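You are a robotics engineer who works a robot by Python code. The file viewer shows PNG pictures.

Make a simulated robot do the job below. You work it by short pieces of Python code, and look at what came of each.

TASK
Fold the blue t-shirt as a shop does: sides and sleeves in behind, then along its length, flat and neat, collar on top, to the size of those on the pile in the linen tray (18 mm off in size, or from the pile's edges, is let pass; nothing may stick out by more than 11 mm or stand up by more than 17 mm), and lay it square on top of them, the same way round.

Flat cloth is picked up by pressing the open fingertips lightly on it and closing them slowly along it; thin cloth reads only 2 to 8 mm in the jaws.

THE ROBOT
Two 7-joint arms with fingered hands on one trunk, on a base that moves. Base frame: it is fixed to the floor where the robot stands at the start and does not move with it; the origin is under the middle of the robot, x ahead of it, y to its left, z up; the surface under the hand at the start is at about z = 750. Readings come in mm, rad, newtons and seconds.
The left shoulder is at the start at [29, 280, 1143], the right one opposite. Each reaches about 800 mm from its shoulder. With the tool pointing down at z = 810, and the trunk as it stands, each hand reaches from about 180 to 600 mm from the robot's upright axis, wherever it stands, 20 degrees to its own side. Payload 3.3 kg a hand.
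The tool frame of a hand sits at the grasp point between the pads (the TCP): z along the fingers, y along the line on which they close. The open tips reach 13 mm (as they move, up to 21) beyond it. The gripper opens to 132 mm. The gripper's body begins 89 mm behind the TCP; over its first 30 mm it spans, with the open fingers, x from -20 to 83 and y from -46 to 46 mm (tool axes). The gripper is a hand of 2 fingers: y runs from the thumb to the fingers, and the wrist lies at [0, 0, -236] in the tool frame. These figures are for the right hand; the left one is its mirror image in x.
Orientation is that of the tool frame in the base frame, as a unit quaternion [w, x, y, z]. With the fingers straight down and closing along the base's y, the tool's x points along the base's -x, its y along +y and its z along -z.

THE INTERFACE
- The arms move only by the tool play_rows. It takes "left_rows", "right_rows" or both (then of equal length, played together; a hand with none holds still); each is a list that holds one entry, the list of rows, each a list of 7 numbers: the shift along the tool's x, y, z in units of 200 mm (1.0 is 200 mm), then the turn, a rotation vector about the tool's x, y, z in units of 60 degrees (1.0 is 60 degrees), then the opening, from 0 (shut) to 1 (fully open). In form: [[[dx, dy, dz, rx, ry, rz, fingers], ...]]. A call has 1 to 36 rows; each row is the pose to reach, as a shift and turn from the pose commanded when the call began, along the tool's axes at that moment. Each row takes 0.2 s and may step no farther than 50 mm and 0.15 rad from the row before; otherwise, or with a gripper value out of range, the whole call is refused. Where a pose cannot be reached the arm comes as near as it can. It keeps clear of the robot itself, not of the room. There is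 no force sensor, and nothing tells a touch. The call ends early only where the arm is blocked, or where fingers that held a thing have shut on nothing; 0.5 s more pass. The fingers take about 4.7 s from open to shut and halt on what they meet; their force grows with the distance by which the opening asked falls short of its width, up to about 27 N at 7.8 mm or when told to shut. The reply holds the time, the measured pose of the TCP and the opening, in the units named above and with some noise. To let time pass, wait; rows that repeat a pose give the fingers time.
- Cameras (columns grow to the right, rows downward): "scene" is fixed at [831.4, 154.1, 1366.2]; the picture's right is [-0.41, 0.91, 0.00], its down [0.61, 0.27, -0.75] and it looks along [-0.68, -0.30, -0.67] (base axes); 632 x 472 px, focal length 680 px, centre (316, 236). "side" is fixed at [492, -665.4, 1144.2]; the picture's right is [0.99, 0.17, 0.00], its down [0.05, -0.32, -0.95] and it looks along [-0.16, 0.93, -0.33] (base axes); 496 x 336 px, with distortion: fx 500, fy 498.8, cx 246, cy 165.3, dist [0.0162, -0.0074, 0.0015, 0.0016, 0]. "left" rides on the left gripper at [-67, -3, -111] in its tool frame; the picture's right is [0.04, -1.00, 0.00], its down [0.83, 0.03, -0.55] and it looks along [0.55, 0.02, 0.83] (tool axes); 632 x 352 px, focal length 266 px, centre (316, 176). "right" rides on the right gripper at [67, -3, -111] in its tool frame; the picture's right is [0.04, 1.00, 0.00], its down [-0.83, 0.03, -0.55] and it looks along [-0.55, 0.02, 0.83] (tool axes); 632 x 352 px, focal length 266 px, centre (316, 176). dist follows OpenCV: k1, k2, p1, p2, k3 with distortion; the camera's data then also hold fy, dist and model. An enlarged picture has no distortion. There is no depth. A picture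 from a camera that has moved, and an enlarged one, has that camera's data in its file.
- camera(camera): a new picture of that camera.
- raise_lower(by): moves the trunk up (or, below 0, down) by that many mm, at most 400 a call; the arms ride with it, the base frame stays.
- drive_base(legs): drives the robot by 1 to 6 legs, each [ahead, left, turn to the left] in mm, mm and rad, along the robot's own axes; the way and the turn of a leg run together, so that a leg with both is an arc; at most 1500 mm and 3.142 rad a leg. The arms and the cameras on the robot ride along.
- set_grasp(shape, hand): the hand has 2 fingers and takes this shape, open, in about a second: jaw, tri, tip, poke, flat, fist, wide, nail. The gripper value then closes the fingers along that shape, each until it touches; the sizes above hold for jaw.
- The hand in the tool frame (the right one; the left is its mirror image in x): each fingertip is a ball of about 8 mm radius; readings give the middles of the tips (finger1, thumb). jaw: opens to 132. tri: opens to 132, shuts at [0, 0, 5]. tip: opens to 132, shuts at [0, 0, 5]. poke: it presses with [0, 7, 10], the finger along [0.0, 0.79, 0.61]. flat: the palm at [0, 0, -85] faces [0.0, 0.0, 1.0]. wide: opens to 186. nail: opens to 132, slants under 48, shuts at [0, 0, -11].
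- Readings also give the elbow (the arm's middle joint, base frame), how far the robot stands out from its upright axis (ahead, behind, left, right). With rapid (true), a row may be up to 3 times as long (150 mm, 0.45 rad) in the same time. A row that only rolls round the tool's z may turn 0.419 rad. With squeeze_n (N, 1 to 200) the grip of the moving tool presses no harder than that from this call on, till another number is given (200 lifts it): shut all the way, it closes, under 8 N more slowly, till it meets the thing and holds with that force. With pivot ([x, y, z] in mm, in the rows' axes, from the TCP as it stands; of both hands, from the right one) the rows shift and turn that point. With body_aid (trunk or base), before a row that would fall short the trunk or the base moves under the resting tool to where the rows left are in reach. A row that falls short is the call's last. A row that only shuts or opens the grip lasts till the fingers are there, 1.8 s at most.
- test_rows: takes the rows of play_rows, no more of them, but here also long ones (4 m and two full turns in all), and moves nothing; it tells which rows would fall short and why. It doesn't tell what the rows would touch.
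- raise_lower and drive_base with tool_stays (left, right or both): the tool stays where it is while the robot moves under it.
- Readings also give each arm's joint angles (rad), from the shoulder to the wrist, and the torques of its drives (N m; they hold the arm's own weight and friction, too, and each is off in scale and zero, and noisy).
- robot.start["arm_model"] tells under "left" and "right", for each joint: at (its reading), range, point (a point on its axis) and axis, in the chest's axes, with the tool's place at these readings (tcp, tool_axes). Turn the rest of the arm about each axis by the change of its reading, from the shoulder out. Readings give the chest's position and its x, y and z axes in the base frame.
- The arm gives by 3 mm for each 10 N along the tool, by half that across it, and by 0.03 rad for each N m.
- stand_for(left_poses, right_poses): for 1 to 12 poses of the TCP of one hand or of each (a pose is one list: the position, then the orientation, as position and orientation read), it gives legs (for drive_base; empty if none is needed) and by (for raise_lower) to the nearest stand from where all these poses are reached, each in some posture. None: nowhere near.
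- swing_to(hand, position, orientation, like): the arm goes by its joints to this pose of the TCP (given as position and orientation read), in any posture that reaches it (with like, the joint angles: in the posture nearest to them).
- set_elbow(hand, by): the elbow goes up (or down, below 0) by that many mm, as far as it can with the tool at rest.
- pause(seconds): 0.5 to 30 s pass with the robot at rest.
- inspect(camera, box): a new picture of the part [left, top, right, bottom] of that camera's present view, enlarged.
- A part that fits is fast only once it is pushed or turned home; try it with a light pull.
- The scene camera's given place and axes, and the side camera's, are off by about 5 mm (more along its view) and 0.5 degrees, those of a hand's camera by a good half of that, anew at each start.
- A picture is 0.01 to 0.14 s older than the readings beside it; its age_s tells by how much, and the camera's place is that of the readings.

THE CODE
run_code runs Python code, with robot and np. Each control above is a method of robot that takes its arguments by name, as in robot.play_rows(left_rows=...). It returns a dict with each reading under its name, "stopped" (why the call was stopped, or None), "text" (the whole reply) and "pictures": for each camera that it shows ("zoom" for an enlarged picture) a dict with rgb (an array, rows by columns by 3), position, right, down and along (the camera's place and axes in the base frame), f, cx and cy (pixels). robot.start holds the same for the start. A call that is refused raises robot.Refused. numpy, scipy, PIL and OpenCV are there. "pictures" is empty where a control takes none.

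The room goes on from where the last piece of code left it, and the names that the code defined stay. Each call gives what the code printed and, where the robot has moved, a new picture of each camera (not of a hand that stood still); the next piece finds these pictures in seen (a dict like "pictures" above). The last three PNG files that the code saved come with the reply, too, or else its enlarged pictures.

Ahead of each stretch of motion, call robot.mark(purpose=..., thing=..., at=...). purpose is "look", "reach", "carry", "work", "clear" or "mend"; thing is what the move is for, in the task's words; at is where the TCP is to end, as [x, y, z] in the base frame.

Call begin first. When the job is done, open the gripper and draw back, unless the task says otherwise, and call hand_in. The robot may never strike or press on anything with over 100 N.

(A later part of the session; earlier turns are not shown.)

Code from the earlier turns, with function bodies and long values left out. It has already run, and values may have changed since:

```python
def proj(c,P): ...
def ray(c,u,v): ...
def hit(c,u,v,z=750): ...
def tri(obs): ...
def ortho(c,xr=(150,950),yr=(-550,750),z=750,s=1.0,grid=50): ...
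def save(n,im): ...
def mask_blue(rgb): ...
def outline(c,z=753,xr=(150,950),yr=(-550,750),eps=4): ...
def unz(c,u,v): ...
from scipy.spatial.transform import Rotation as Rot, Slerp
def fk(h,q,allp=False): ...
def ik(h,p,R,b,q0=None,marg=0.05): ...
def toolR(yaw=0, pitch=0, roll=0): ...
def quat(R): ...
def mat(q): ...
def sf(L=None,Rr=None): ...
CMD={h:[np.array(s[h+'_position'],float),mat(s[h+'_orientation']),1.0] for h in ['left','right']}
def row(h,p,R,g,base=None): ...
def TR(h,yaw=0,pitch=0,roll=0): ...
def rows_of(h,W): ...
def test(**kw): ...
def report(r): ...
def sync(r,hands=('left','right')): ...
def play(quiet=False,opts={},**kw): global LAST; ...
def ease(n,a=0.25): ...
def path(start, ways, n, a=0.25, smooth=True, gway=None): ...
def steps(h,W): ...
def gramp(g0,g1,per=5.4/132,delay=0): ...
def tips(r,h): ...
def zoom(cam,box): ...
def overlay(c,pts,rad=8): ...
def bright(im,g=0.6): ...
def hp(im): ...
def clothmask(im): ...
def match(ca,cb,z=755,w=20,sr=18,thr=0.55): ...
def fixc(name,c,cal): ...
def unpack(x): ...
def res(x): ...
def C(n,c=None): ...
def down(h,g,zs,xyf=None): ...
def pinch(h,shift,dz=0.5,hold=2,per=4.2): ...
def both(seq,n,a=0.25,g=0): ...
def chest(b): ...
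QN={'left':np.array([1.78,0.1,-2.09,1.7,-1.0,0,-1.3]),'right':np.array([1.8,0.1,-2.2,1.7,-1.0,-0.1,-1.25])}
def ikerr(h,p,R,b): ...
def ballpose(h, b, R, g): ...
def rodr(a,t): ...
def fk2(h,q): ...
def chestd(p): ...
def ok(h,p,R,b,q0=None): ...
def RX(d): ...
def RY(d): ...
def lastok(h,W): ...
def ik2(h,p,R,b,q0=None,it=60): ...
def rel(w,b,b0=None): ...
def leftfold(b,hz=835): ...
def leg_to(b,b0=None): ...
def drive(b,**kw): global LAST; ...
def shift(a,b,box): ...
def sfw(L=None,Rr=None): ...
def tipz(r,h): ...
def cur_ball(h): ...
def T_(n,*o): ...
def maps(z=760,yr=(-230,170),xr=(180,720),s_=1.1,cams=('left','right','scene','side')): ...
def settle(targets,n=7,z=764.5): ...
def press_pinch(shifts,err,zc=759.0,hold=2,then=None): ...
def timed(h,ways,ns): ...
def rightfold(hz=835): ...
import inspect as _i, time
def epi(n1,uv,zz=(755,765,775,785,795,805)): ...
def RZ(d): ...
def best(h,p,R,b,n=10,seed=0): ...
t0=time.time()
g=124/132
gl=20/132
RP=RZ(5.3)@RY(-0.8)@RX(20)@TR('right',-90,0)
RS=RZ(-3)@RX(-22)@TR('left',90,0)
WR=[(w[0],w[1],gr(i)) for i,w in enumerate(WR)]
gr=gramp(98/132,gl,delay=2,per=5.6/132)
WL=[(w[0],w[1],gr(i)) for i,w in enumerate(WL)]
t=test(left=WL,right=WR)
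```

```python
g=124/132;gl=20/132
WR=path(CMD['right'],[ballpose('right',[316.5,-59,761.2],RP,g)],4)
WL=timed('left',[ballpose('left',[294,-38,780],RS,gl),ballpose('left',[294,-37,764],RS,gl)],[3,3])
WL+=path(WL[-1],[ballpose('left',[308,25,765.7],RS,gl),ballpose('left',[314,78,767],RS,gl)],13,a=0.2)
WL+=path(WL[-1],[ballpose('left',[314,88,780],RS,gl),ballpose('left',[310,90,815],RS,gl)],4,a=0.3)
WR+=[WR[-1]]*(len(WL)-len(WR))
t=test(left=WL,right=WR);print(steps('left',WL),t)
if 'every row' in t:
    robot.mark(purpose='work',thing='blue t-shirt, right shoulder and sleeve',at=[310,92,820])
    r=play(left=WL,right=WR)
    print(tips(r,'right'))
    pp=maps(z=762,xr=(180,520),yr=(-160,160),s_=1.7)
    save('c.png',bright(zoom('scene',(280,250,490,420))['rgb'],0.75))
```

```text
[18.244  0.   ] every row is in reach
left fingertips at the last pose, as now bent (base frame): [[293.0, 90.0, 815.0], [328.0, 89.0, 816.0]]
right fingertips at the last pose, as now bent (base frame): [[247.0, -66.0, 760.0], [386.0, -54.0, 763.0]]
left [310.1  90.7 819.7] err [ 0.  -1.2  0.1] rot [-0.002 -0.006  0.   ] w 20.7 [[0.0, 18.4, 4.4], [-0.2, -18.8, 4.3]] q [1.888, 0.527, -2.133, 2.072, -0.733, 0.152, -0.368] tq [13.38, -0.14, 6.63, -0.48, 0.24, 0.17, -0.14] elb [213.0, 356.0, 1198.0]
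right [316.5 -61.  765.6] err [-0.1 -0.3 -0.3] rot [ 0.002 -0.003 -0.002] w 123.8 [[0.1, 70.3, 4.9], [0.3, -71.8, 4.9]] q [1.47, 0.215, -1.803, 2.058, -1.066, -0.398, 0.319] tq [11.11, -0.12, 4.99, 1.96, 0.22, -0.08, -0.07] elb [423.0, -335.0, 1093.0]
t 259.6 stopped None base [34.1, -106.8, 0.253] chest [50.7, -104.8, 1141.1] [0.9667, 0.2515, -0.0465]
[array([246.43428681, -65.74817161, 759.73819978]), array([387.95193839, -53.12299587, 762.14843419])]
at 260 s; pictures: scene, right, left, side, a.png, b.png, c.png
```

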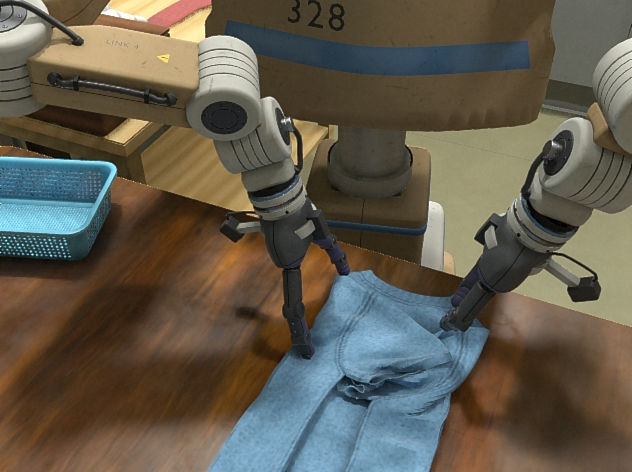

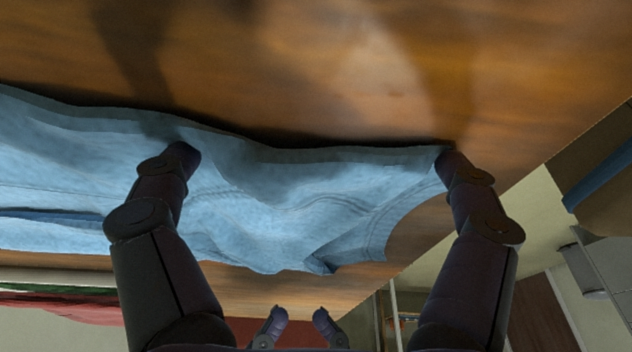

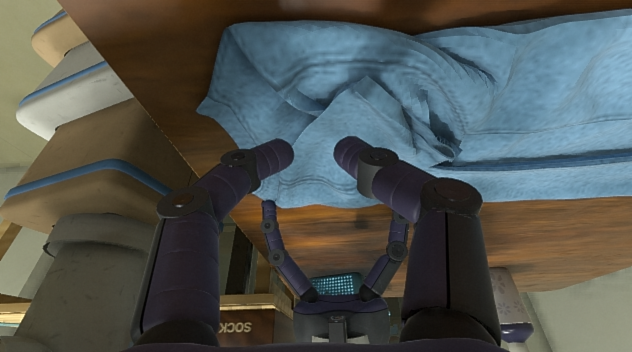

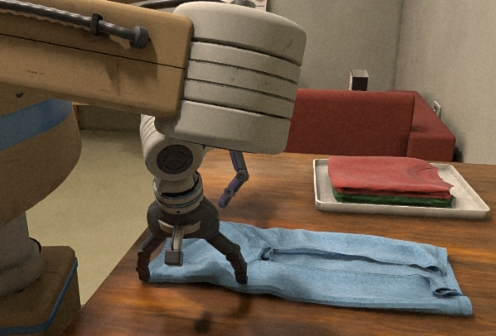

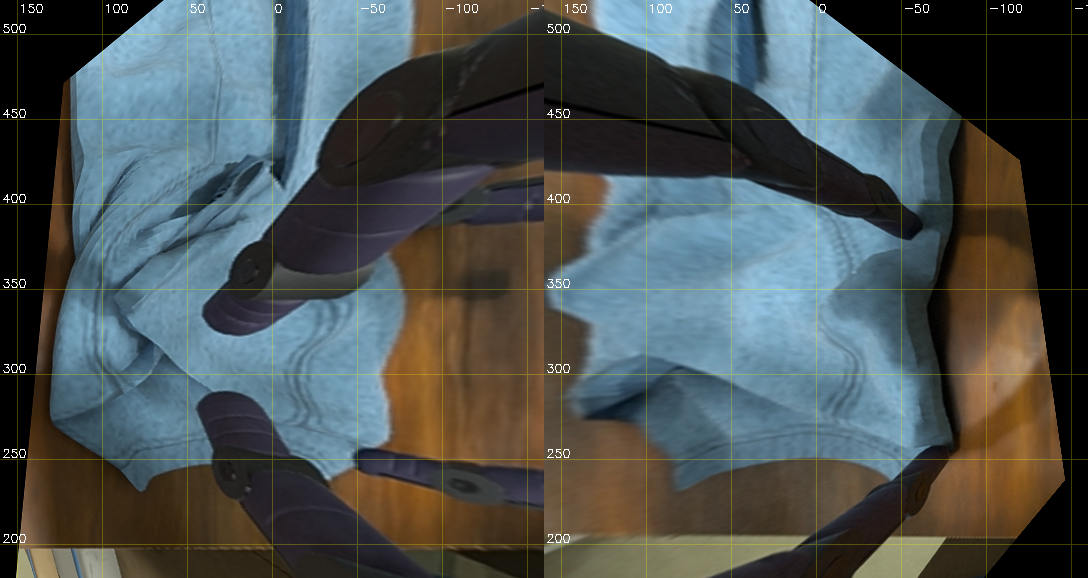

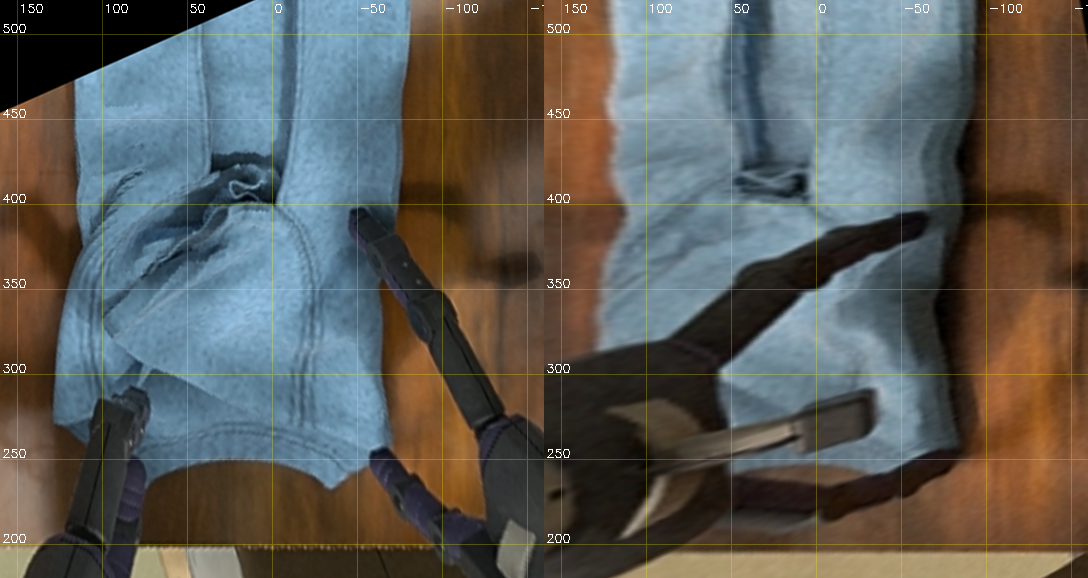

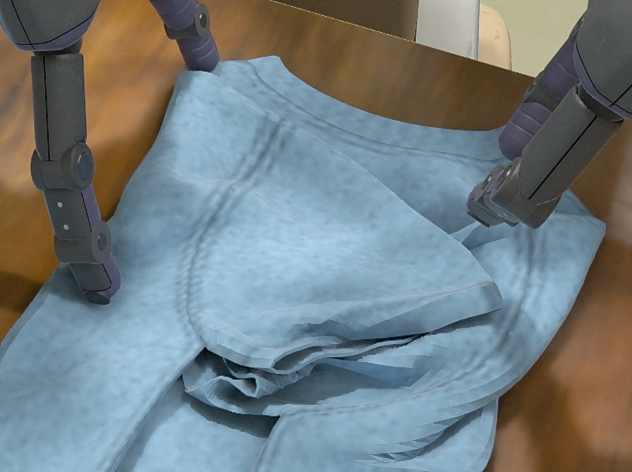

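```python
gs=72/132
RLp=TR('left',-2,0);RR0=TR('right',8,8)
slL=Slerp([0,1],Rot.from_matrix([CMD['left'][1],RLp]));slR=Slerp([0,1],Rot.from_matrix([CMD['right'][1],RR0]))
WR=timed('right',[ballpose('right',[315,-64,790],CMD['right'][1],gs),ballpose('right',[420,-55,825],slR(0.35).as_matrix(),gs),ballpose('right',[485,5,805],RR0,gs),ballpose('right',[490,15,767],RR0,gs)],[3,6,9,4])
gr=gramp(124/132,gs,delay=3);WR=[(w[0],w[1],gr(i)) for i,w in enumerate(WR)]
WL=timed('left',[ballpose('left',[300,85,825],slL(0.3).as_matrix(),1),ballpose('left',[284,38,815],RLp,1),ballpose('left',[283,30,767],RLp,1)],[6,11,5])
gr=gramp(20/132,1,per=5.6/132);WL=[(w[0],w[1],gr(i)) for i,w in enumerate(WL)]
WS=path(WR[-1],[ballpose('right',[600,15,763.3],TR('right',17,35),gs),ballpose('right',[715,14,763.3],TR('right',24,56),gs)],14)
t=test(left=WL+[WL[-1]]*14,right=WR+WS);print(steps('left',WL),steps('right',WR+WS),t)
if 'every row' in t:
    robot.mark(purpose='reach',thing='blue t-shirt, shoulders and waist',at=[490,15,772])
    r=play(left=WL,right=WR)
    print(tips(r,'left'),tips(r,'right'))
    pp=maps(z=762,xr=(180,740),yr=(-160,160),s_=1.4)
    save('c.png',bright(zoom('side',(110,180,496,336))['rgb'],0.75))
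```

```text
[12.33   0.127] [30.625  0.151] right hand would fall short: row 16, 17, 18, 19, 20, 21, 22, 23, 24, 25, 26, 27 (row 16: the arm would meet the robot's body; short by 3.0 mm and 0.052 rad; another posture of the arm reaches the last pose; with body_aid the robot looks for a place from which the rows are in reach)
left fingertips at the last pose, as now bent (base frame): [[284.0, 47.0, 767.0], [283.0, 10.0, 768.0]]
right fingertips at the last pose, as now bent (base frame): [[743.0, -51.0, 763.0], [686.0, 77.0, 764.0]]
at 260 s; pictures: scene, side
```

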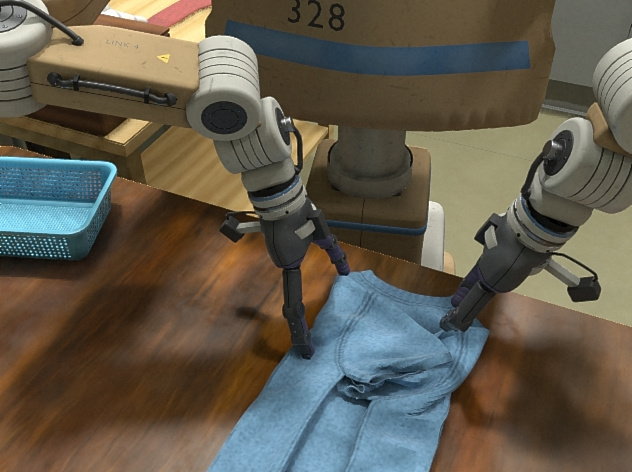

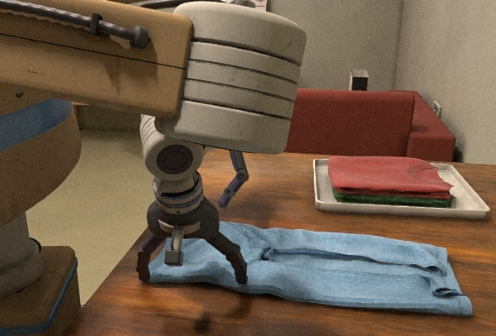

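```python
def planc(x0,yw,pt,gs=76/132):
    RR0=TR('right',yw,pt);slR=Slerp([0,1],Rot.from_matrix([CMD['right'][1],RR0]))
    WR=timed('right',[ballpose('right',[315,-64,790],CMD['right'][1],gs),ballpose('right',[430,-65,825],slR(0.35).as_matrix(),gs),ballpose('right',[x0-5,5,805],RR0,gs),ballpose('right',[x0,15,767],RR0,gs)],[3,7,11,3])
    gr=gramp(124/132,gs,delay=3);WR=[(w[0],w[1],gr(i)) for i,w in enumerate(WR)]
    WS=path(WR[-1],[ballpose('right',[716,14,763.3],TR('right',26,56),gs)],12)
    return WR,WS
WL2=WL+[WL[-1]]*2
for x0,yw,pt in ((520,25,22),(550,25,28),(560,30,32),(520,35,30),(580,26,36)):
    WR,WS=planc(x0,yw,pt)
    print(x0,yw,pt,steps('right',WR+WS),test(left=WL2+[WL[-1]]*12,right=WR+WS)[:260].split('\n')[0])
```

```text
520 25 22 [27.88   0.148] every row is in reach
550 25 28 [27.655  0.15 ] every row is in reach
560 30 32 [27.618  0.157] every row is in reach
520 35 30 [27.812  0.162] every row is in reach
580 26 36 [27.581  0.154] every row is in reach
at 260 s; pictures: scene, side
```

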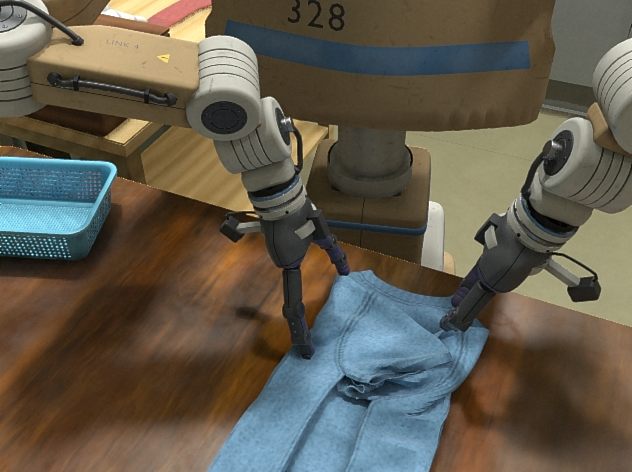

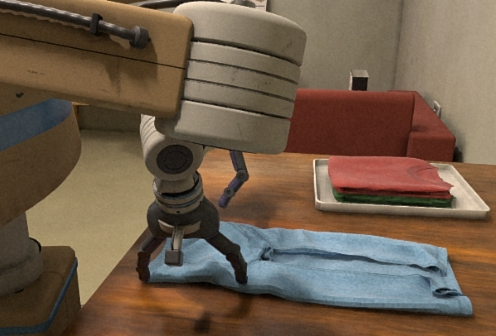

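```python
WR,WS=planc(520,25,22)
robot.mark(purpose='reach',thing='blue t-shirt, shoulders and waist',at=[518,14,772])
r=play(left=WL2,right=WR)
print(tips(r,'left'),tips(r,'right'))
pp=maps(z=762,xr=(180,740),yr=(-160,160),s_=1.4)
save('c.png',bright(zoom('side',(110,180,496,336))['rgb'],0.75))
```

```text
left [283.6  28.8 771.5] err [ 0.6 -1.2 -0.5] rot [-0.002  0.     0.001] w 131.9 [[-0.1, 74.4, 6.0], [0.6, -74.6, 5.3]] q [1.902, -0.124, -2.183, 1.997, -0.869, 0.016, -1.395] tq [13.03, 1.32, 5.16, -0.46, -0.06, 0.05, -0.12] elb [280.0, 183.0, 1208.0]
right [518.5  13.8 771.2] err [ 0.2 -0.4 -0.4] rot [ 0.002  0.001 -0.007] w 75.5 [[-0.3, 45.4, 4.6], [-0.5, -46.2, 4.1]] q [1.656, -0.225, -2.086, 1.131, -0.976, -0.112, -1.904] tq [14.38, 1.08, 4.09, -0.41, 0.09, -0.37, -0.1] elb [384.0, -216.0, 1140.0]
t 265.5 stopped None base [34.1, -106.8, 0.253] chest [51.1, -105.1, 1141.7] [0.9667, 0.2516, -0.0466]
[array([286.2286049 , 103.14146498, 765.35125854]), array([280.46450189, -45.74694739, 766.34914695])] [array([538.72141875, -26.85964918, 766.69476394]), array([500.22236882,  56.25626864, 767.34079654])]
at 267 s; pictures: scene, right, left, side, a.png, b.png, c.png
```

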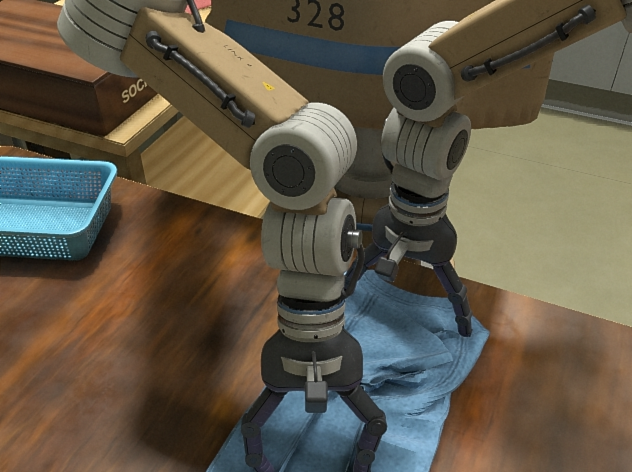

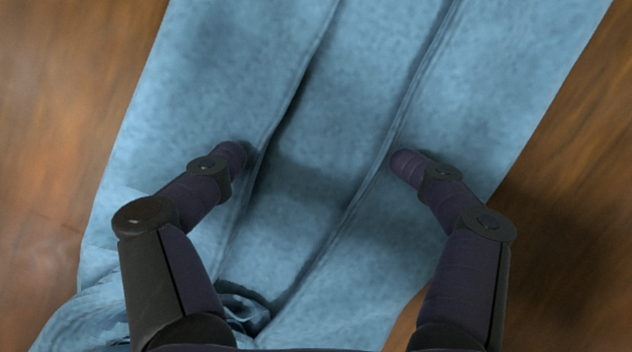

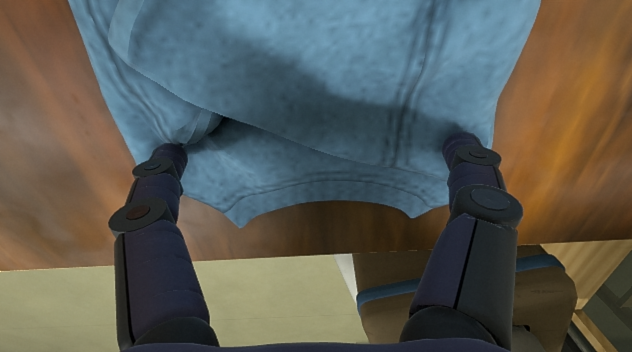

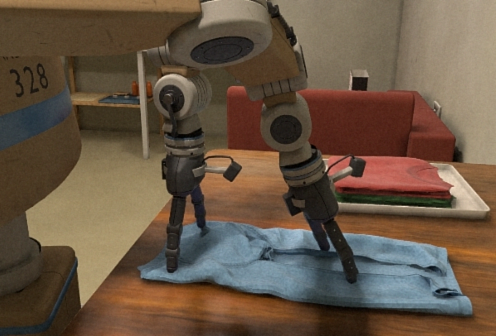

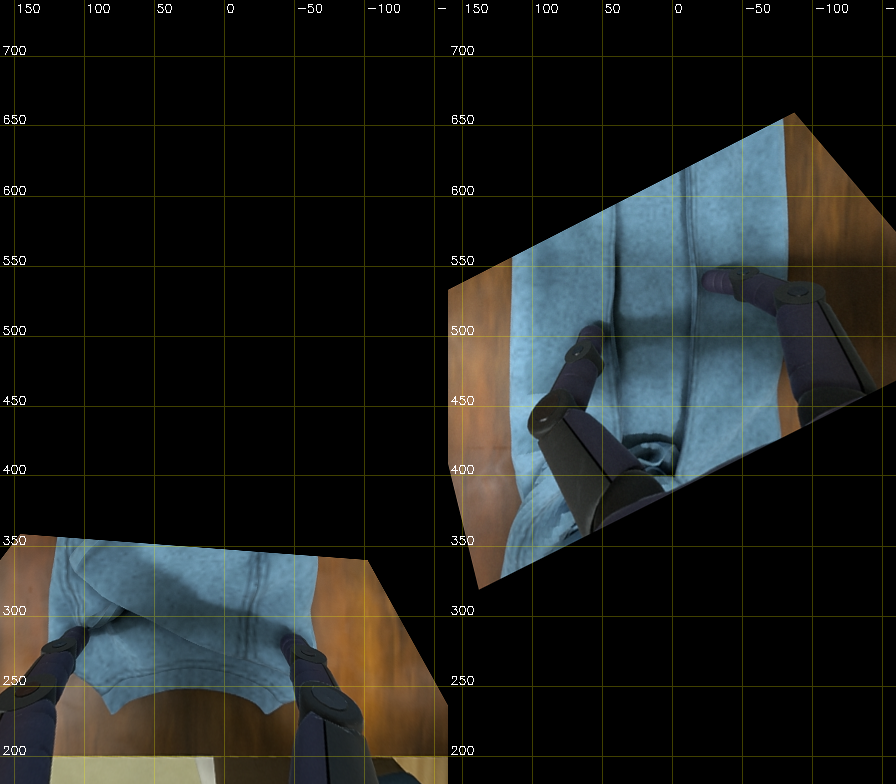

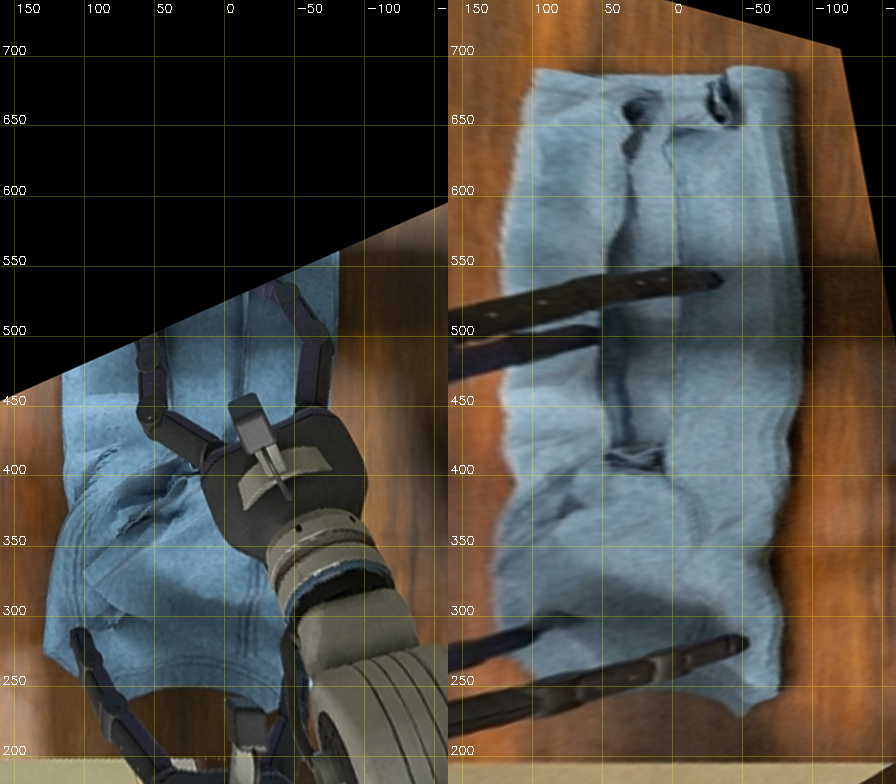

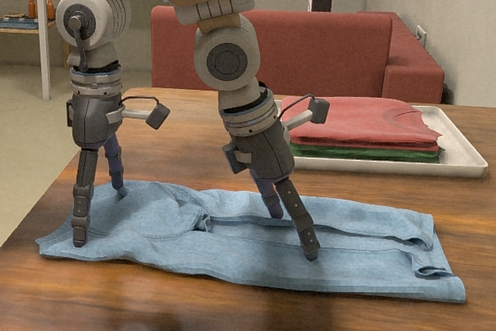

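```python
gs=76/132
WL=path(CMD['left'],[ballpose('left',[283,30,762.2],RLp,1)],3)
WR=[tuple(CMD['right'])]+path(CMD['right'],[ballpose('right',[524,15,763.6],CMD['right'][1],gs)],2)
WR+=path(WR[-1],[ballpose('right',[716,13,763.6],TR('right',26,56),gs)],18,a=0.2)
WR+=path(WR[-1],[ballpose('right',[712,10,785],TR('right',26,54),gs),ballpose('right',[680,-10,830],TR('right',26,45),gs)],5,a=0.3)
WL+=[WL[-1]]*(len(WR)-len(WL))
t=test(left=WL,right=WR);print(steps('right',WR),t)
if 'every row' in t:
    robot.mark(purpose='work',thing='blue t-shirt, smoothing to the hem',at=[677,-12,834])
    r=play(left=WL,right=WR)
    print(tips(r,'left'),tips(r,'right'))
    pp=maps(z=760,xr=(180,760),yr=(-160,160),s_=1.4)
    save('c.png',bright(zoom('side',(110,180,496,336))['rgb'],0.75))
```

```text
[22.549  0.062] every row is in reach
left fingertips at the last pose, as now bent (base frame): [[286.0, 103.0, 761.0], [281.0, -45.0, 762.0]]
right fingertips at the last pose, as now bent (base frame): [[700.0, -52.0, 830.0], [660.0, 31.0, 830.0]]
left [284.   28.4 767. ] err [ 1.  -1.6 -0.2] rot [-0.002  0.     0.001] w 131.9 [[-0.1, 74.4, 6.0], [-0.4, -75.9, 4.6]] q [1.894, -0.127, -2.19, 1.99, -0.867, 0.009, -1.4] tq [13.12, 1.64, 5.1, 0.03, -0.18, 0.02, -0.13] elb [281.0, 182.0, 1204.0]
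right [677.  -12.1 833.4] err [ 0.2 -0.6 -0.1] rot [ 0.001 -0.007  0.   ] w 76.5 [[0.1, 45.7, 5.7], [-0.5, -46.2, 4.1]] q [1.649, 0.019, -2.08, 1.084, -0.642, -0.375, -2.258] tq [16.53, 0.02, 4.55, -0.97, 0.45, -0.37, -0.1] elb [414.0, -281.0, 1137.0]
t 272.2 stopped None base [34.1, -106.8, 0.253] chest [51.6, -105.5, 1140.7] [0.9667, 0.2516, -0.0472]
[array([286.6286049 , 102.74146498, 760.85125854]), array([281.81976067, -47.47878415, 762.55177878])] [array([700.7535957 , -51.36731855, 829.54845672]), array([659.04798413,  30.54048401, 830.08122765])]
at 272 s; pictures: scene, right, left, side, a.png, b.png, c.png
```

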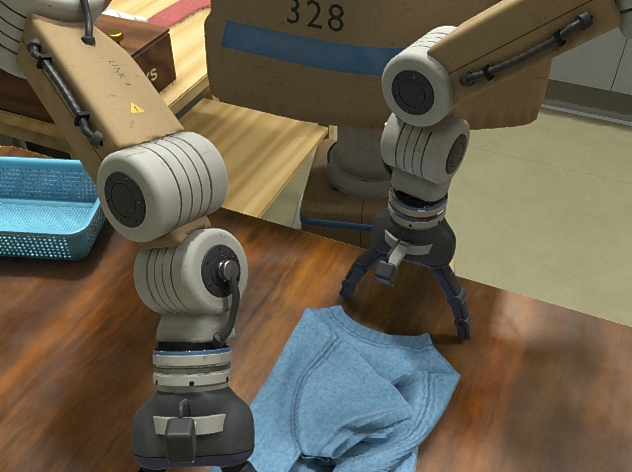

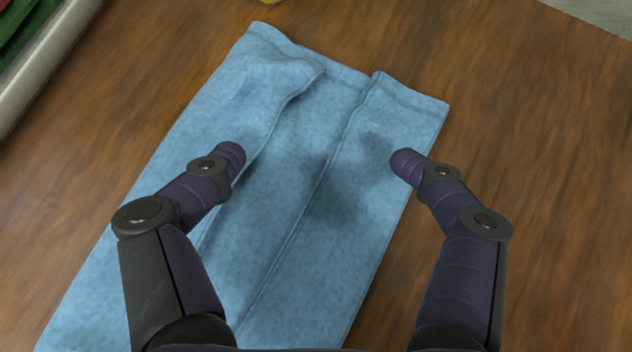

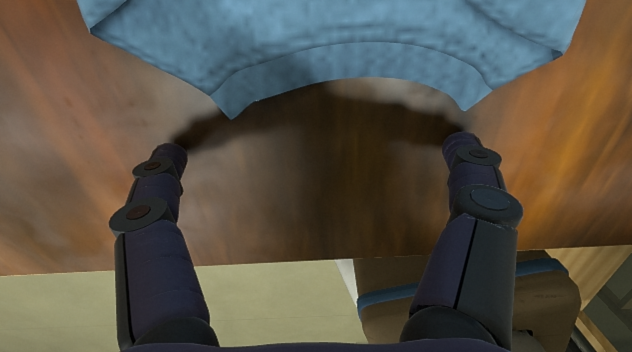

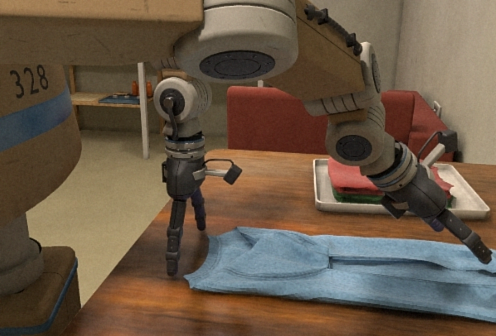

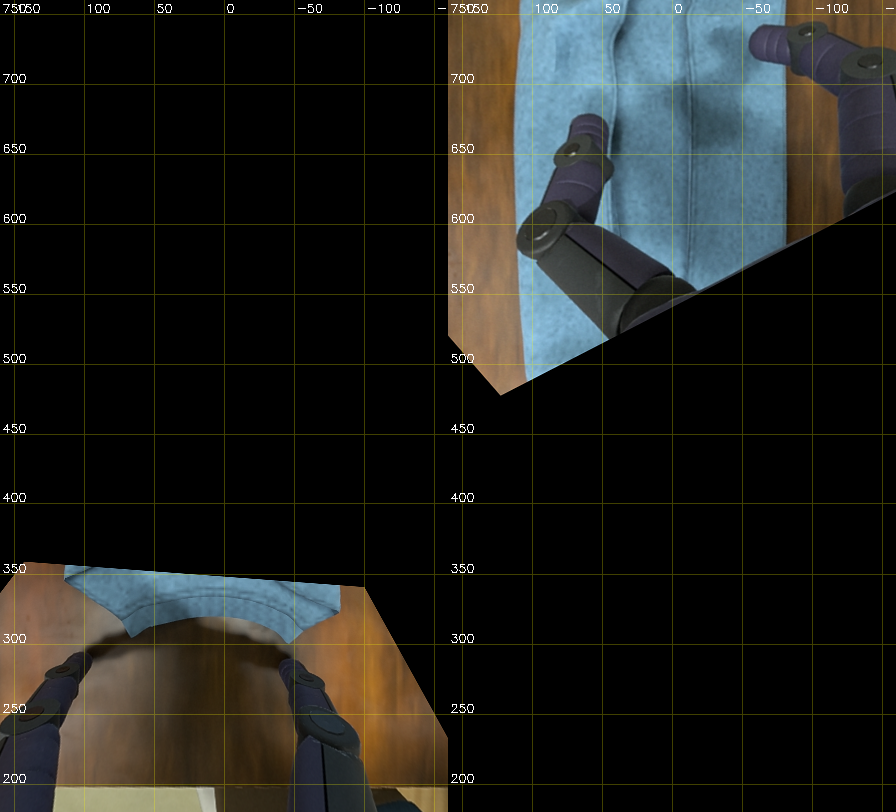

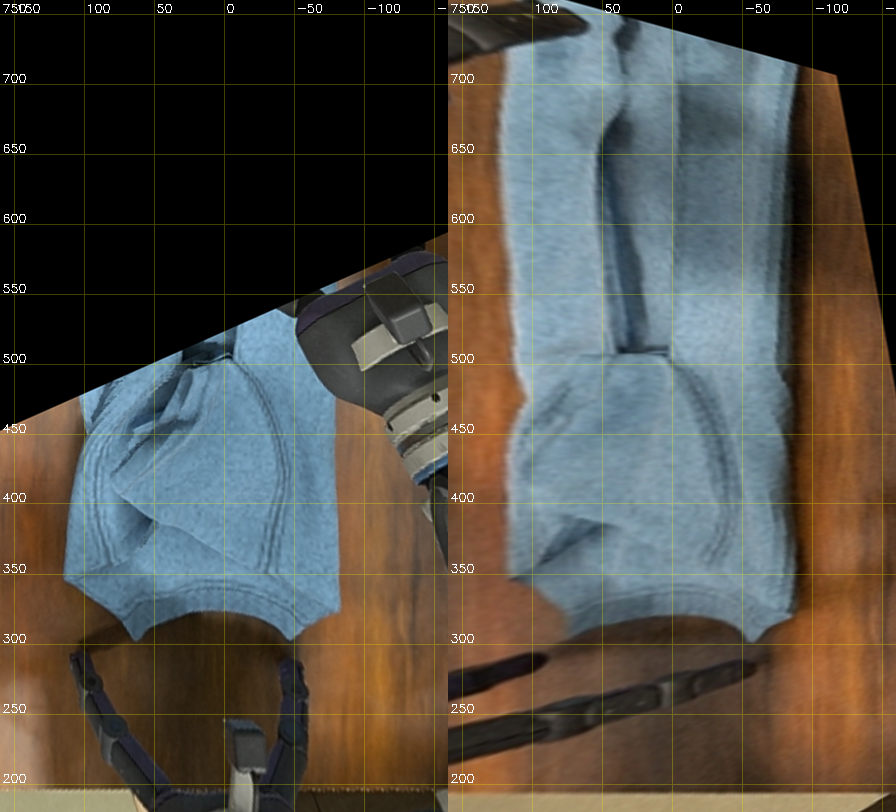

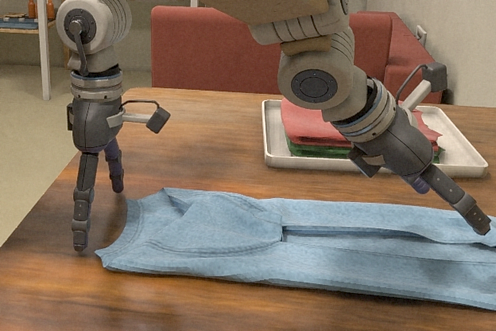

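```python
ims=[ortho(pp[n],xr=(270,850),yr=(-140,170),z=757,s=1.5) for n in ('right','scene')]
save('a.png',np.hstack(ims))
save('b.png',bright(zoom('right',(180,0,480,170))['rgb'],0.8))
save('c.png',bright(zoom('scene',(240,290,490,472))['rgb'],0.8))
```

```text
at 272 s; pictures: a.png, b.png, c.png
```

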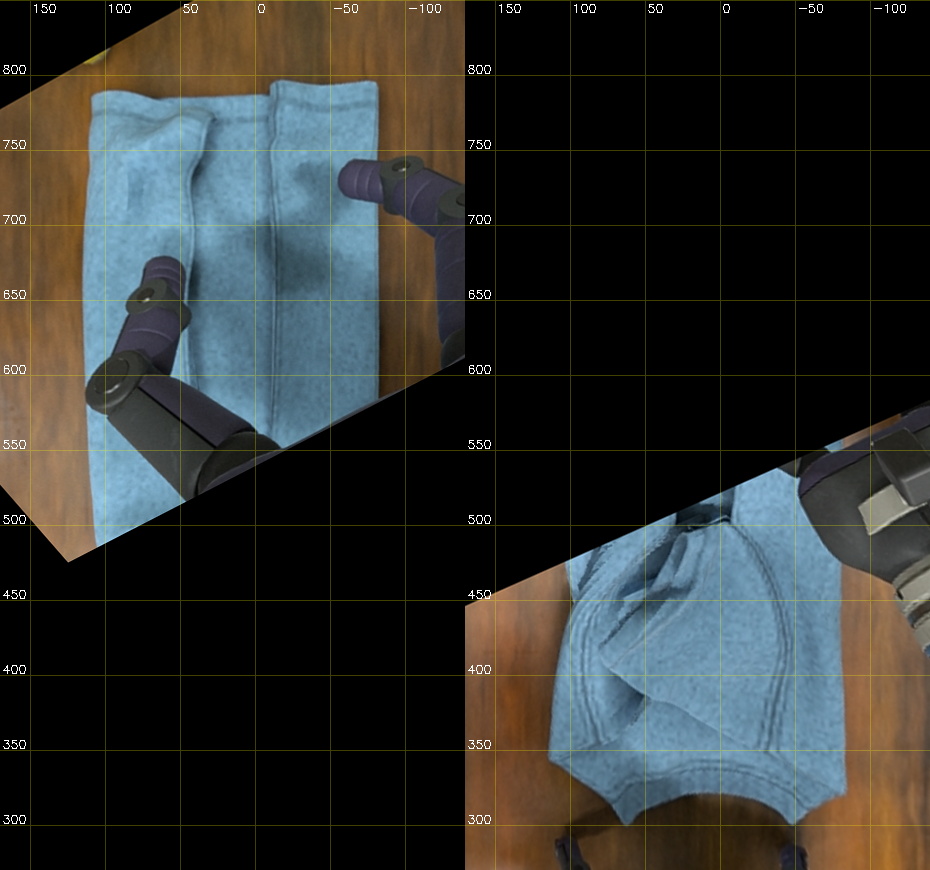

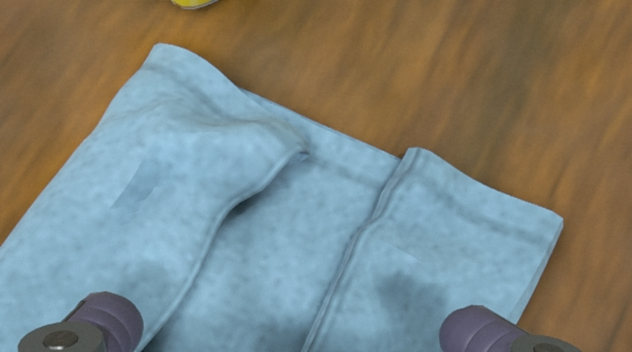

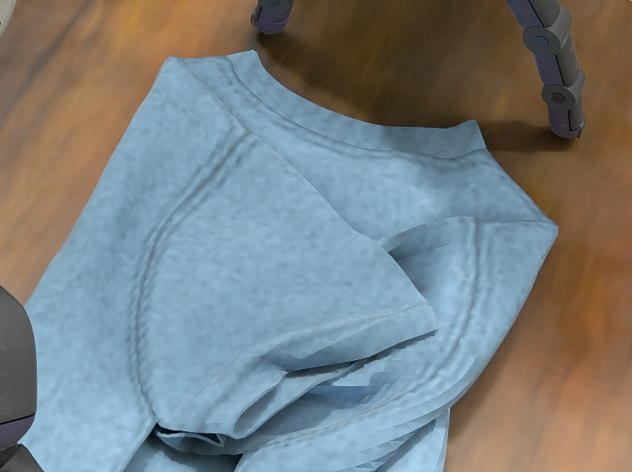

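```python
def mir(R):
    # left-hand orientation -> mirrored right-hand orientation
    M=np.diag([1,-1,1.]);Rr=M@R@np.diag([-1,1,1.])
    return Rr
print(np.round(mir(TR('left',-30,40))-TR('right',30,40),2), np.round(mir(TR('left',90,0))-TR('right',-90,0),2))
for dz in (0,-60,-120):
    b=(50,13,0,dz);print(b)
    for psi,pit in ((30,45),(45,45),(45,55),(55,50),(60,55),(70,55)):
        s=f'  psi{psi} p{pit}'
        for x in (690,712):
            q,e,cl,P=best('left',[x-3,103,764],TR('left',-psi,pit),b,n=4);s+=f' | x{x} e{e:.0f} q7 {q[6]:.2f} q4 {q[3]:.2f}'
        print(s)
    for nm,R in (('y-45 p0',TR('left',-45,0)),('y-45 p20',TR('left',-45,20)),('y-45 p40',TR('left',-45,40)),('y-60 p40',TR('left',-60,40)),('y-70 p30',TR('left',-70,30))):
        q,e,cl,P=best('left',[240,105,795],R,b,n=4);print('   end',nm,f'e{e:.0f} cl{cl:.0f}',np.round(q,2))
```

```text
[[0. 0. 0.]
 [0. 0. 0.]
 [0. 0. 0.]] [[0. 0. 0.]
 [0. 0. 0.]
 [0. 0. 0.]]
(50, 13, 0, 0)
  psi30 p45 | x690 e0 q7 -2.40 q4 1.00 | x712 e0 q7 -2.46 q4 0.79
  psi45 p45 | x690 e0 q7 -2.65 q4 0.81 | x712 e0 q7 -2.62 q4 0.49
  psi45 p55 | x690 e0 q7 -2.75 q4 0.86 | x712 e0 q7 -2.66 q4 0.58
  psi55 p50 | x690 e0 q7 -2.75 q4 0.55 | x712 e11 q7 -2.95 q4 0.45
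  psi60 p55 | x690 e6 q7 -2.95 q4 0.45 | x712 e21 q7 -2.95 q4 0.45
  psi70 p55 | x690 e26 q7 -2.95 q4 0.45 | x712 e41 q7 -2.95 q4 0.45
   end y-45 p0 e0 cl32 [ 1.88 -0.14 -2.02  2.34 -1.04 -0.13 -1.55]
   end y-45 p20 e28 cl2 [ 1.82 -0.2  -2.11  2.46 -1.08 -0.55 -1.38]
   end y-45 p40 e46 cl-36 [ 1.28  0.01 -2.52  2.46 -0.49 -1.74 -2.21]
   end y-60 p40 e50 cl25 [ 1.3   0.6  -2.06  2.46 -0.52 -0.9  -2.95]
   end y-70 p30 e34 cl46 [ 1.8   0.28 -2.52  2.46 -0.21 -0.66 -2.84]
(50, 13, 0, -60)
  psi30 p45 | x690 e0 q7 -2.47 q4 1.19 | x712 e0 q7 -2.35 q4 1.03
  psi45 p45 | x690 e0 q7 -2.63 q4 1.05 | x712 e0 q7 -2.61 q4 0.85
  psi45 p55 | x690 e0 q7 -2.85 q4 1.13 | x712 e0 q7 -2.82 q4 0.95
  psi55 p50 | x690 e0 q7 -2.90 q4 0.91 | x712 e0 q7 -2.91 q4 0.65
  psi60 p55 | x690 e0 q7 -2.94 q4 0.78 | x712 e1 q7 -2.95 q4 0.45
  psi70 p55 | x690 e8 q7 -2.95 q4 0.45 | x712 e22 q7 -2.95 q4 0.45
   end y-45 p0 e0 cl26 [ 2.25 -0.13 -1.99  2.43 -0.8   0.07 -1.47]
   end y-45 p20 e47 cl15 [ 2.24 -0.2  -2.01  2.46 -0.81 -0.17 -1.4 ]
   end y-45 p40 e96 cl7 [ 1.9  -0.2  -1.93  2.46 -1.21 -0.51 -1.3 ]
   end y-60 p40 e81 cl78 [ 1.89  0.54 -2.52  2.46 -0.09 -0.42 -2.95]
   end y-70 p30 e59 cl72 [ 2.22  0.13 -2.52  2.46 -0.15 -0.26 -2.55]
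(50, 13, 0, -120)
  psi30 p45 | x690 e0 q7 -2.45 q4 1.31 | x712 e0 q7 -2.48 q4 1.16
  psi45 p45 | x690 e0 q7 -2.74 q4 1.18 | x712 e0 q7 -2.65 q4 1.01
  psi45 p55 | x690 e0 q7 -2.85 q4 1.29 | x712 e0 q7 -2.61 q4 1.13
  psi55 p50 | x690 e0 q7 -2.71 q4 1.08 | x712 e0 q7 -2.90 q4 0.88
  psi60 p55 | x690 e0 q7 -2.92 q4 1.00 | x712 e0 q7 -2.95 q4 0.78
  psi70 p55 | x690 e0 q7 -2.93 q4 0.65 | x712 e8 q7 -2.95 q4 0.45
   end y-45 p0 e0 cl21 [ 2.42 -0.01 -1.82  2.46 -0.81  0.3  -1.44]
   end y-45 p20 e52 cl11 [ 2.79 -0.2  -2.09  2.46 -0.34  0.14 -1.4 ]
   end y-45 p40 e104 cl-7 [ 2.54 -0.2  -1.81  2.46 -0.81 -0.02 -1.24]
   end y-60 p40 e99 cl89 [ 2.48  0.22 -2.52  2.46 -0.07 -0.03 -2.38]
   end y-70 p30 e69 cl73 [ 2.64  0.03 -2.52  2.46  0.    0.08 -2.33]
at 272 s; pictures: none, as the robot has not moved
```

```python
b=(48,13,0,0)
q0,e,cl,P=best('left',[698,90,764],TR('left',-45,46),b,n=4);print(np.round(q0,2),e)
for yw,pit in ((-90,20),(-90,35),(-105,20),(-105,35),(-120,15),(-120,30),(-135,10),(-135,25),(-135,0),(-120,0)):
    q=q0;s=''
    for f,p in ((0.25,[600,90,870]),(0.5,[480,90,960]),(0.75,[370,90,880]),(1,[268,90,790])):
        R=TR('left',-45+(yw+45)*f,46+(pit-46)*min(1,f*1.6))
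        for k in range(2): q,e,cl,P=ik2('left',p,R,b,q0=q)
        s+=f' | e{e:.0f} cl{cl:.0f} q7 {q[6]:.2f}'
    print(yw,pit,s,np.round(q,2))
```

```text
[ 1.44  0.06 -2.41  0.64  0.01  0.29 -2.72] 0.07029456392537008
-90 20  | e0 cl220 q7 -2.69 | e0 cl207 q7 -2.62 | e0 cl142 q7 -2.65 | e0 cl63 q7 -2.80 [ 2.01  0.05 -2.47  2.39 -0.31 -0.39 -2.8 ]
-90 35  | e0 cl230 q7 -2.74 | e0 cl206 q7 -2.71 | e0 cl145 q7 -2.93 | e29 cl58 q7 -2.95 [ 1.94  0.18 -2.52  2.43 -0.18 -0.51 -2.95]
-105 20  | e0 cl220 q7 -2.74 | e0 cl211 q7 -2.74 | e0 cl152 q7 -2.87 | e13 cl73 q7 -2.95 [ 2.1  -0.07 -2.52  2.33 -0.22 -0.23 -2.95]
-105 35  | e0 cl229 q7 -2.79 | e0 cl218 q7 -2.83 | e19 cl159 q7 -2.95 | e53 cl67 q7 -2.95 [ 2.06  0.02 -2.52  2.37 -0.16 -0.31 -2.95]
-120 15  | e0 cl215 q7 -2.78 | e0 cl209 q7 -2.84 | e5 cl149 q7 -2.95 | e37 cl72 q7 -2.95 [ 2.2  -0.2  -2.52  2.31 -0.2  -0.13 -2.95]
-120 30  | e0 cl225 q7 -2.82 | e0 cl223 q7 -2.91 | e33 cl157 q7 -2.95 | e66 cl67 q7 -2.95 [ 2.19 -0.2  -2.52  2.31 -0.13 -0.15 -2.95]
-135 10  | e0 cl211 q7 -2.82 | e0 cl207 q7 -2.95 | e23 cl134 q7 -2.95 | e86 cl67 q7 -2.95 [ 2.24 -0.2  -2.52  2.35 -0.22 -0.14 -2.95]
-135 25  | e0 cl221 q7 -2.85 | e7 cl219 q7 -2.95 | e50 cl146 q7 -2.95 | e95 cl72 q7 -2.95 [ 2.25 -0.2  -2.52  2.29 -0.13 -0.03 -2.95]
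-135 0  | e0 cl203 q7 -2.81 | e0 cl195 q7 -2.95 | e14 cl128 q7 -2.95 | e32 cl20 q7 -2.95 [ 1.81 -0.2  -1.95  2.32 -1.21 -0.21 -2.95]
-120 0  | e0 cl204 q7 -2.75 | e0 cl196 q7 -2.82 | e0 cl137 q7 -2.86 | e3 cl59 q7 -2.95 [ 2.   -0.2  -2.16  2.21 -0.82 -0.05 -2.95]
at 272 s; pictures: none, as the robot has not moved
```

```python
R=TR('left',-4,0)
WL=timed('left',[ballpose('left',[290,29,788],CMD['left'][1],1),ballpose('left',[350,23,792],R,1),ballpose('left',[361,22,775],R,1),ballpose('left',[361,22,761.3],R,1)],[3,4,2,3])
WL+=path(WL[-1],[ballpose('left',[292,22,761.3],R,1)],9)
WL+=path(WL[-1],[ballpose('left',[296,24,790],R,1),ballpose('left',[370,60,850],TR('left',-15,15),100/132)],8,gway=gramp(1,100/132,delay=2))
t=test(left=WL);print(steps('left',WL),t)
if 'every row' in t:
    robot.mark(purpose='work',thing='blue t-shirt, drawing it within reach',at=[292,22,766])
    r=play(left=WL)
    pp=maps(z=757,xr=(180,800),yr=(-160,160),s_=1.3)
    save('c.png',bright(zoom('side',(110,180,496,336))['rgb'],0.75))
```

```text
[24.122  0.069] every row is in reach
left fingertips at the last pose, as now bent (base frame): [[390.0, 131.0, 849.0], [351.0, -13.0, 850.0]]
left [369.3  58.7 854.8] err [ 0.6 -1.6 -0. ] rot [-0.004 -0.001 -0.002] w 97.2 [[0.1, 50.1, 6.8], [0.3, -54.3, 6.5]] q [2.082, 0.106, -2.094, 2.066, -0.899, -0.058, -1.758] tq [12.58, 1.2, 5.6, -1.26, -0.06, -0.24, -0.07] elb [252.0, 243.0, 1262.0]
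right [677.2 -11.8 833.5] err [ 0.4 -0.3 -0. ] rot [-0.001 -0.007 -0.001] w 76.5 [[0.1, 45.7, 5.7], [-0.5, -46.2, 4.1]] q [1.646, 0.017, -2.082, 1.077, -0.641, -0.374, -2.26] tq [15.79, 0.04, 4.21, -0.88, 0.56, -0.49, -0.09] elb [414.0, -280.0, 1138.0]
t 278.5 stopped None base [34.1, -106.8, 0.253] chest [51.5, -105.1, 1142.0] [0.9667, 0.2516, -0.0469]
at 278 s; pictures: scene, left, side, a.png, b.png, c.png
```

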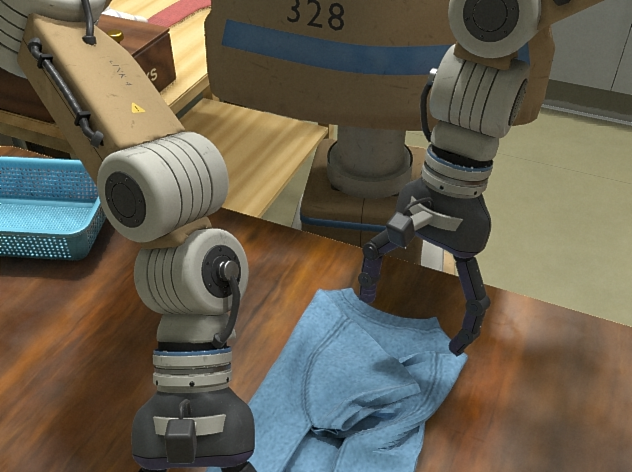

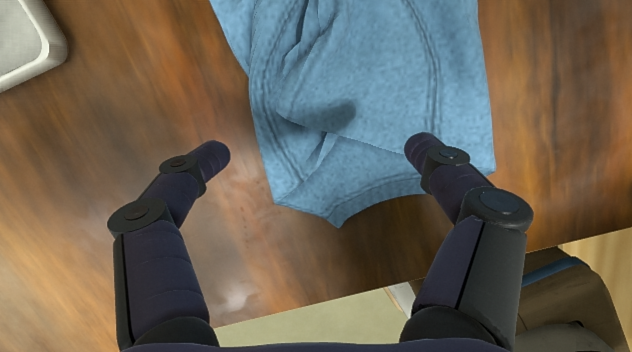

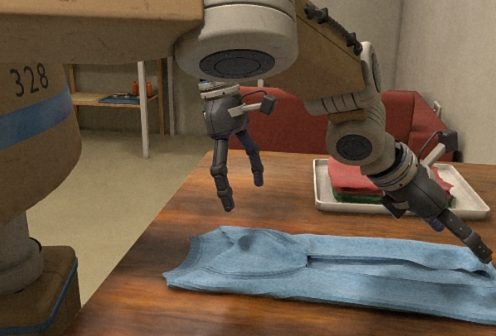

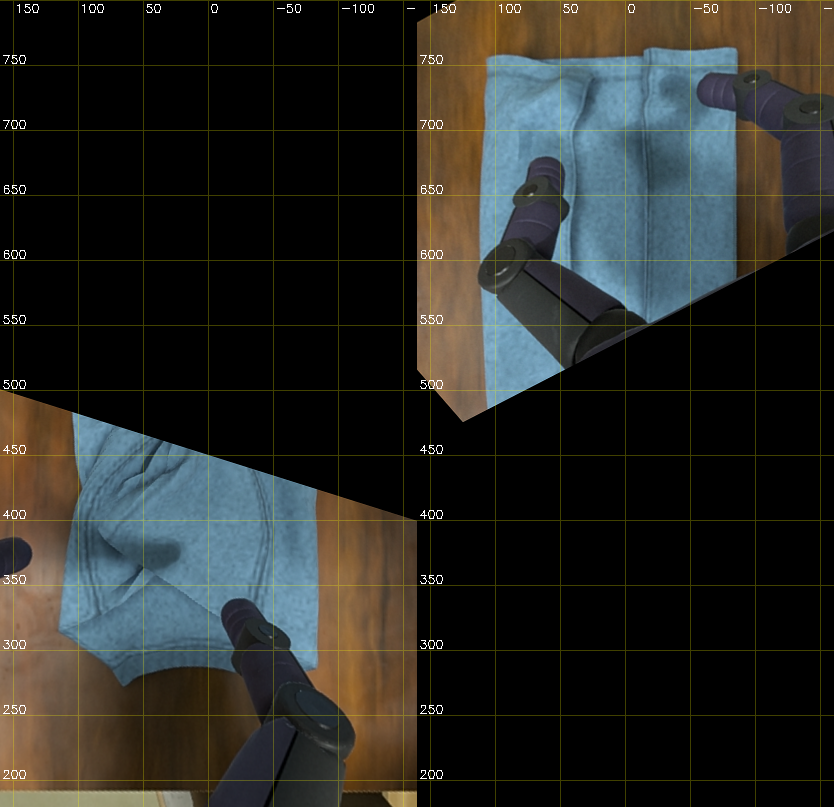

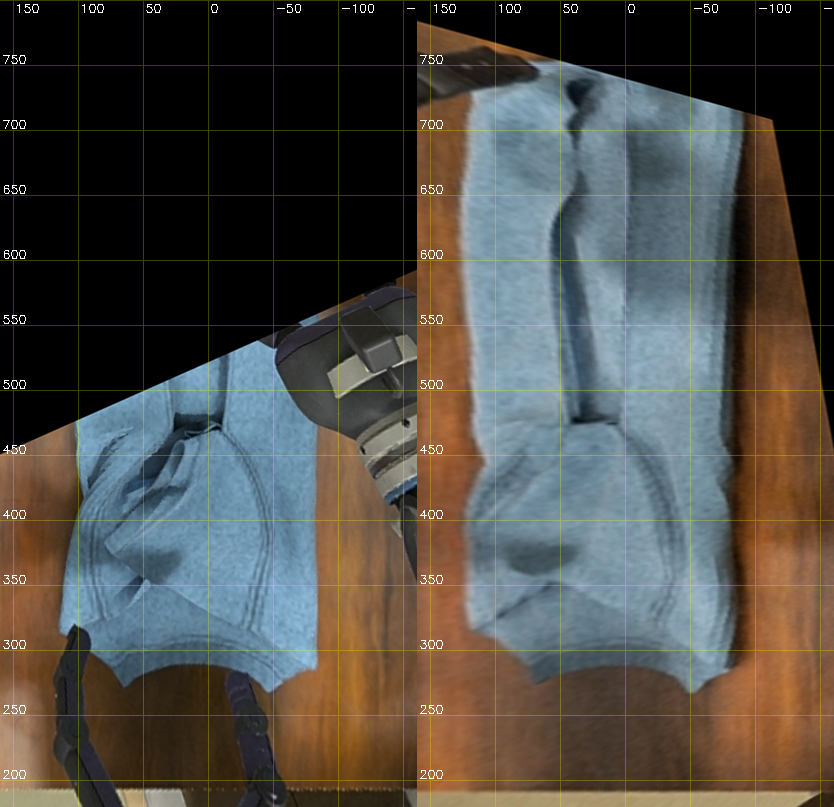

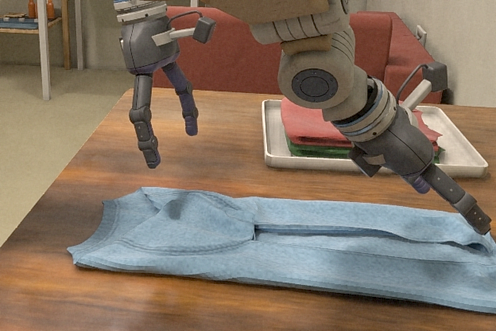

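```python
for dz in (0,-45,-70,-100):
    b=(50,13,0,dz);s=f'{dz}'
    for psi,pit in ((30,50),(38,50),(38,56),(45,50),(45,56)):
        q,e,cl,P=best('right',[738,-58,764],TR('right',psi,pit),b,n=4);s+=f' | {psi},{pit} e{e:.0f} q7 {q[6]:.2f} q4 {q[3]:.2f}'
    print(s)
    s='   end'
    for yw,pit in ((-90,20),(-100,18),(-110,12),(-120,5)):
        q,e,cl,P=best('left',[305,85,790],TR('left',yw,pit),b,n=4);s+=f' | {yw},{pit} e{e:.0f} cl{cl:.0f} q7 {q[6]:.2f}'
    print(s)
```

```text
0 | 30,50 e4 q7 -2.42 q4 0.45 | 38,50 e11 q7 -2.66 q4 0.45 | 38,56 e8 q7 -2.94 q4 0.45 | 45,50 e20 q7 -2.82 q4 0.45 | 45,56 e17 q7 -2.95 q4 0.45
   end | -90,20 e0 cl98 q7 -2.93 | -100,18 e5 cl107 q7 -2.95 | -110,12 e7 cl119 q7 2.95 | -120,5 e1 cl109 q7 2.95
-45 | 30,50 e0 q7 -2.37 q4 0.73 | 38,50 e0 q7 -2.56 q4 0.59 | 38,56 e0 q7 -2.58 q4 0.68 | 45,50 e4 q7 -2.73 q4 0.45 | 45,56 e0 q7 -2.79 q4 0.45
   end | -90,20 e0 cl94 q7 -2.77 | -100,18 e0 cl107 q7 -2.92 | -110,12 e3 cl101 q7 -2.95 | -120,5 e11 cl115 q7 2.95
-70 | 30,50 e0 q7 -2.35 q4 0.84 | 38,50 e0 q7 -2.57 q4 0.73 | 38,56 e0 q7 -2.51 q4 0.81 | 45,50 e0 q7 -2.68 q4 0.55 | 45,56 e0 q7 -2.71 q4 0.64
   end | -90,20 e0 cl92 q7 -2.74 | -100,18 e0 cl104 q7 -2.94 | -110,12 e0 cl100 q7 -2.95 | -120,5 e12 cl86 q7 -2.95
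-100 | 30,50 e0 q7 -2.33 q4 0.94 | 38,50 e0 q7 -2.44 q4 0.85 | 38,56 e0 q7 -2.56 q4 0.93 | 45,50 e0 q7 -2.66 q4 0.71 | 45,56 e0 q7 -2.56 q4 0.78
   end | -90,20 e0 cl88 q7 -2.68 | -100,18 e0 cl101 q7 -2.88 | -110,12 e0 cl103 q7 -2.94 | -120,5 e8 cl88 q7 -2.95
at 278 s; pictures: none, as the robot has not moved
```

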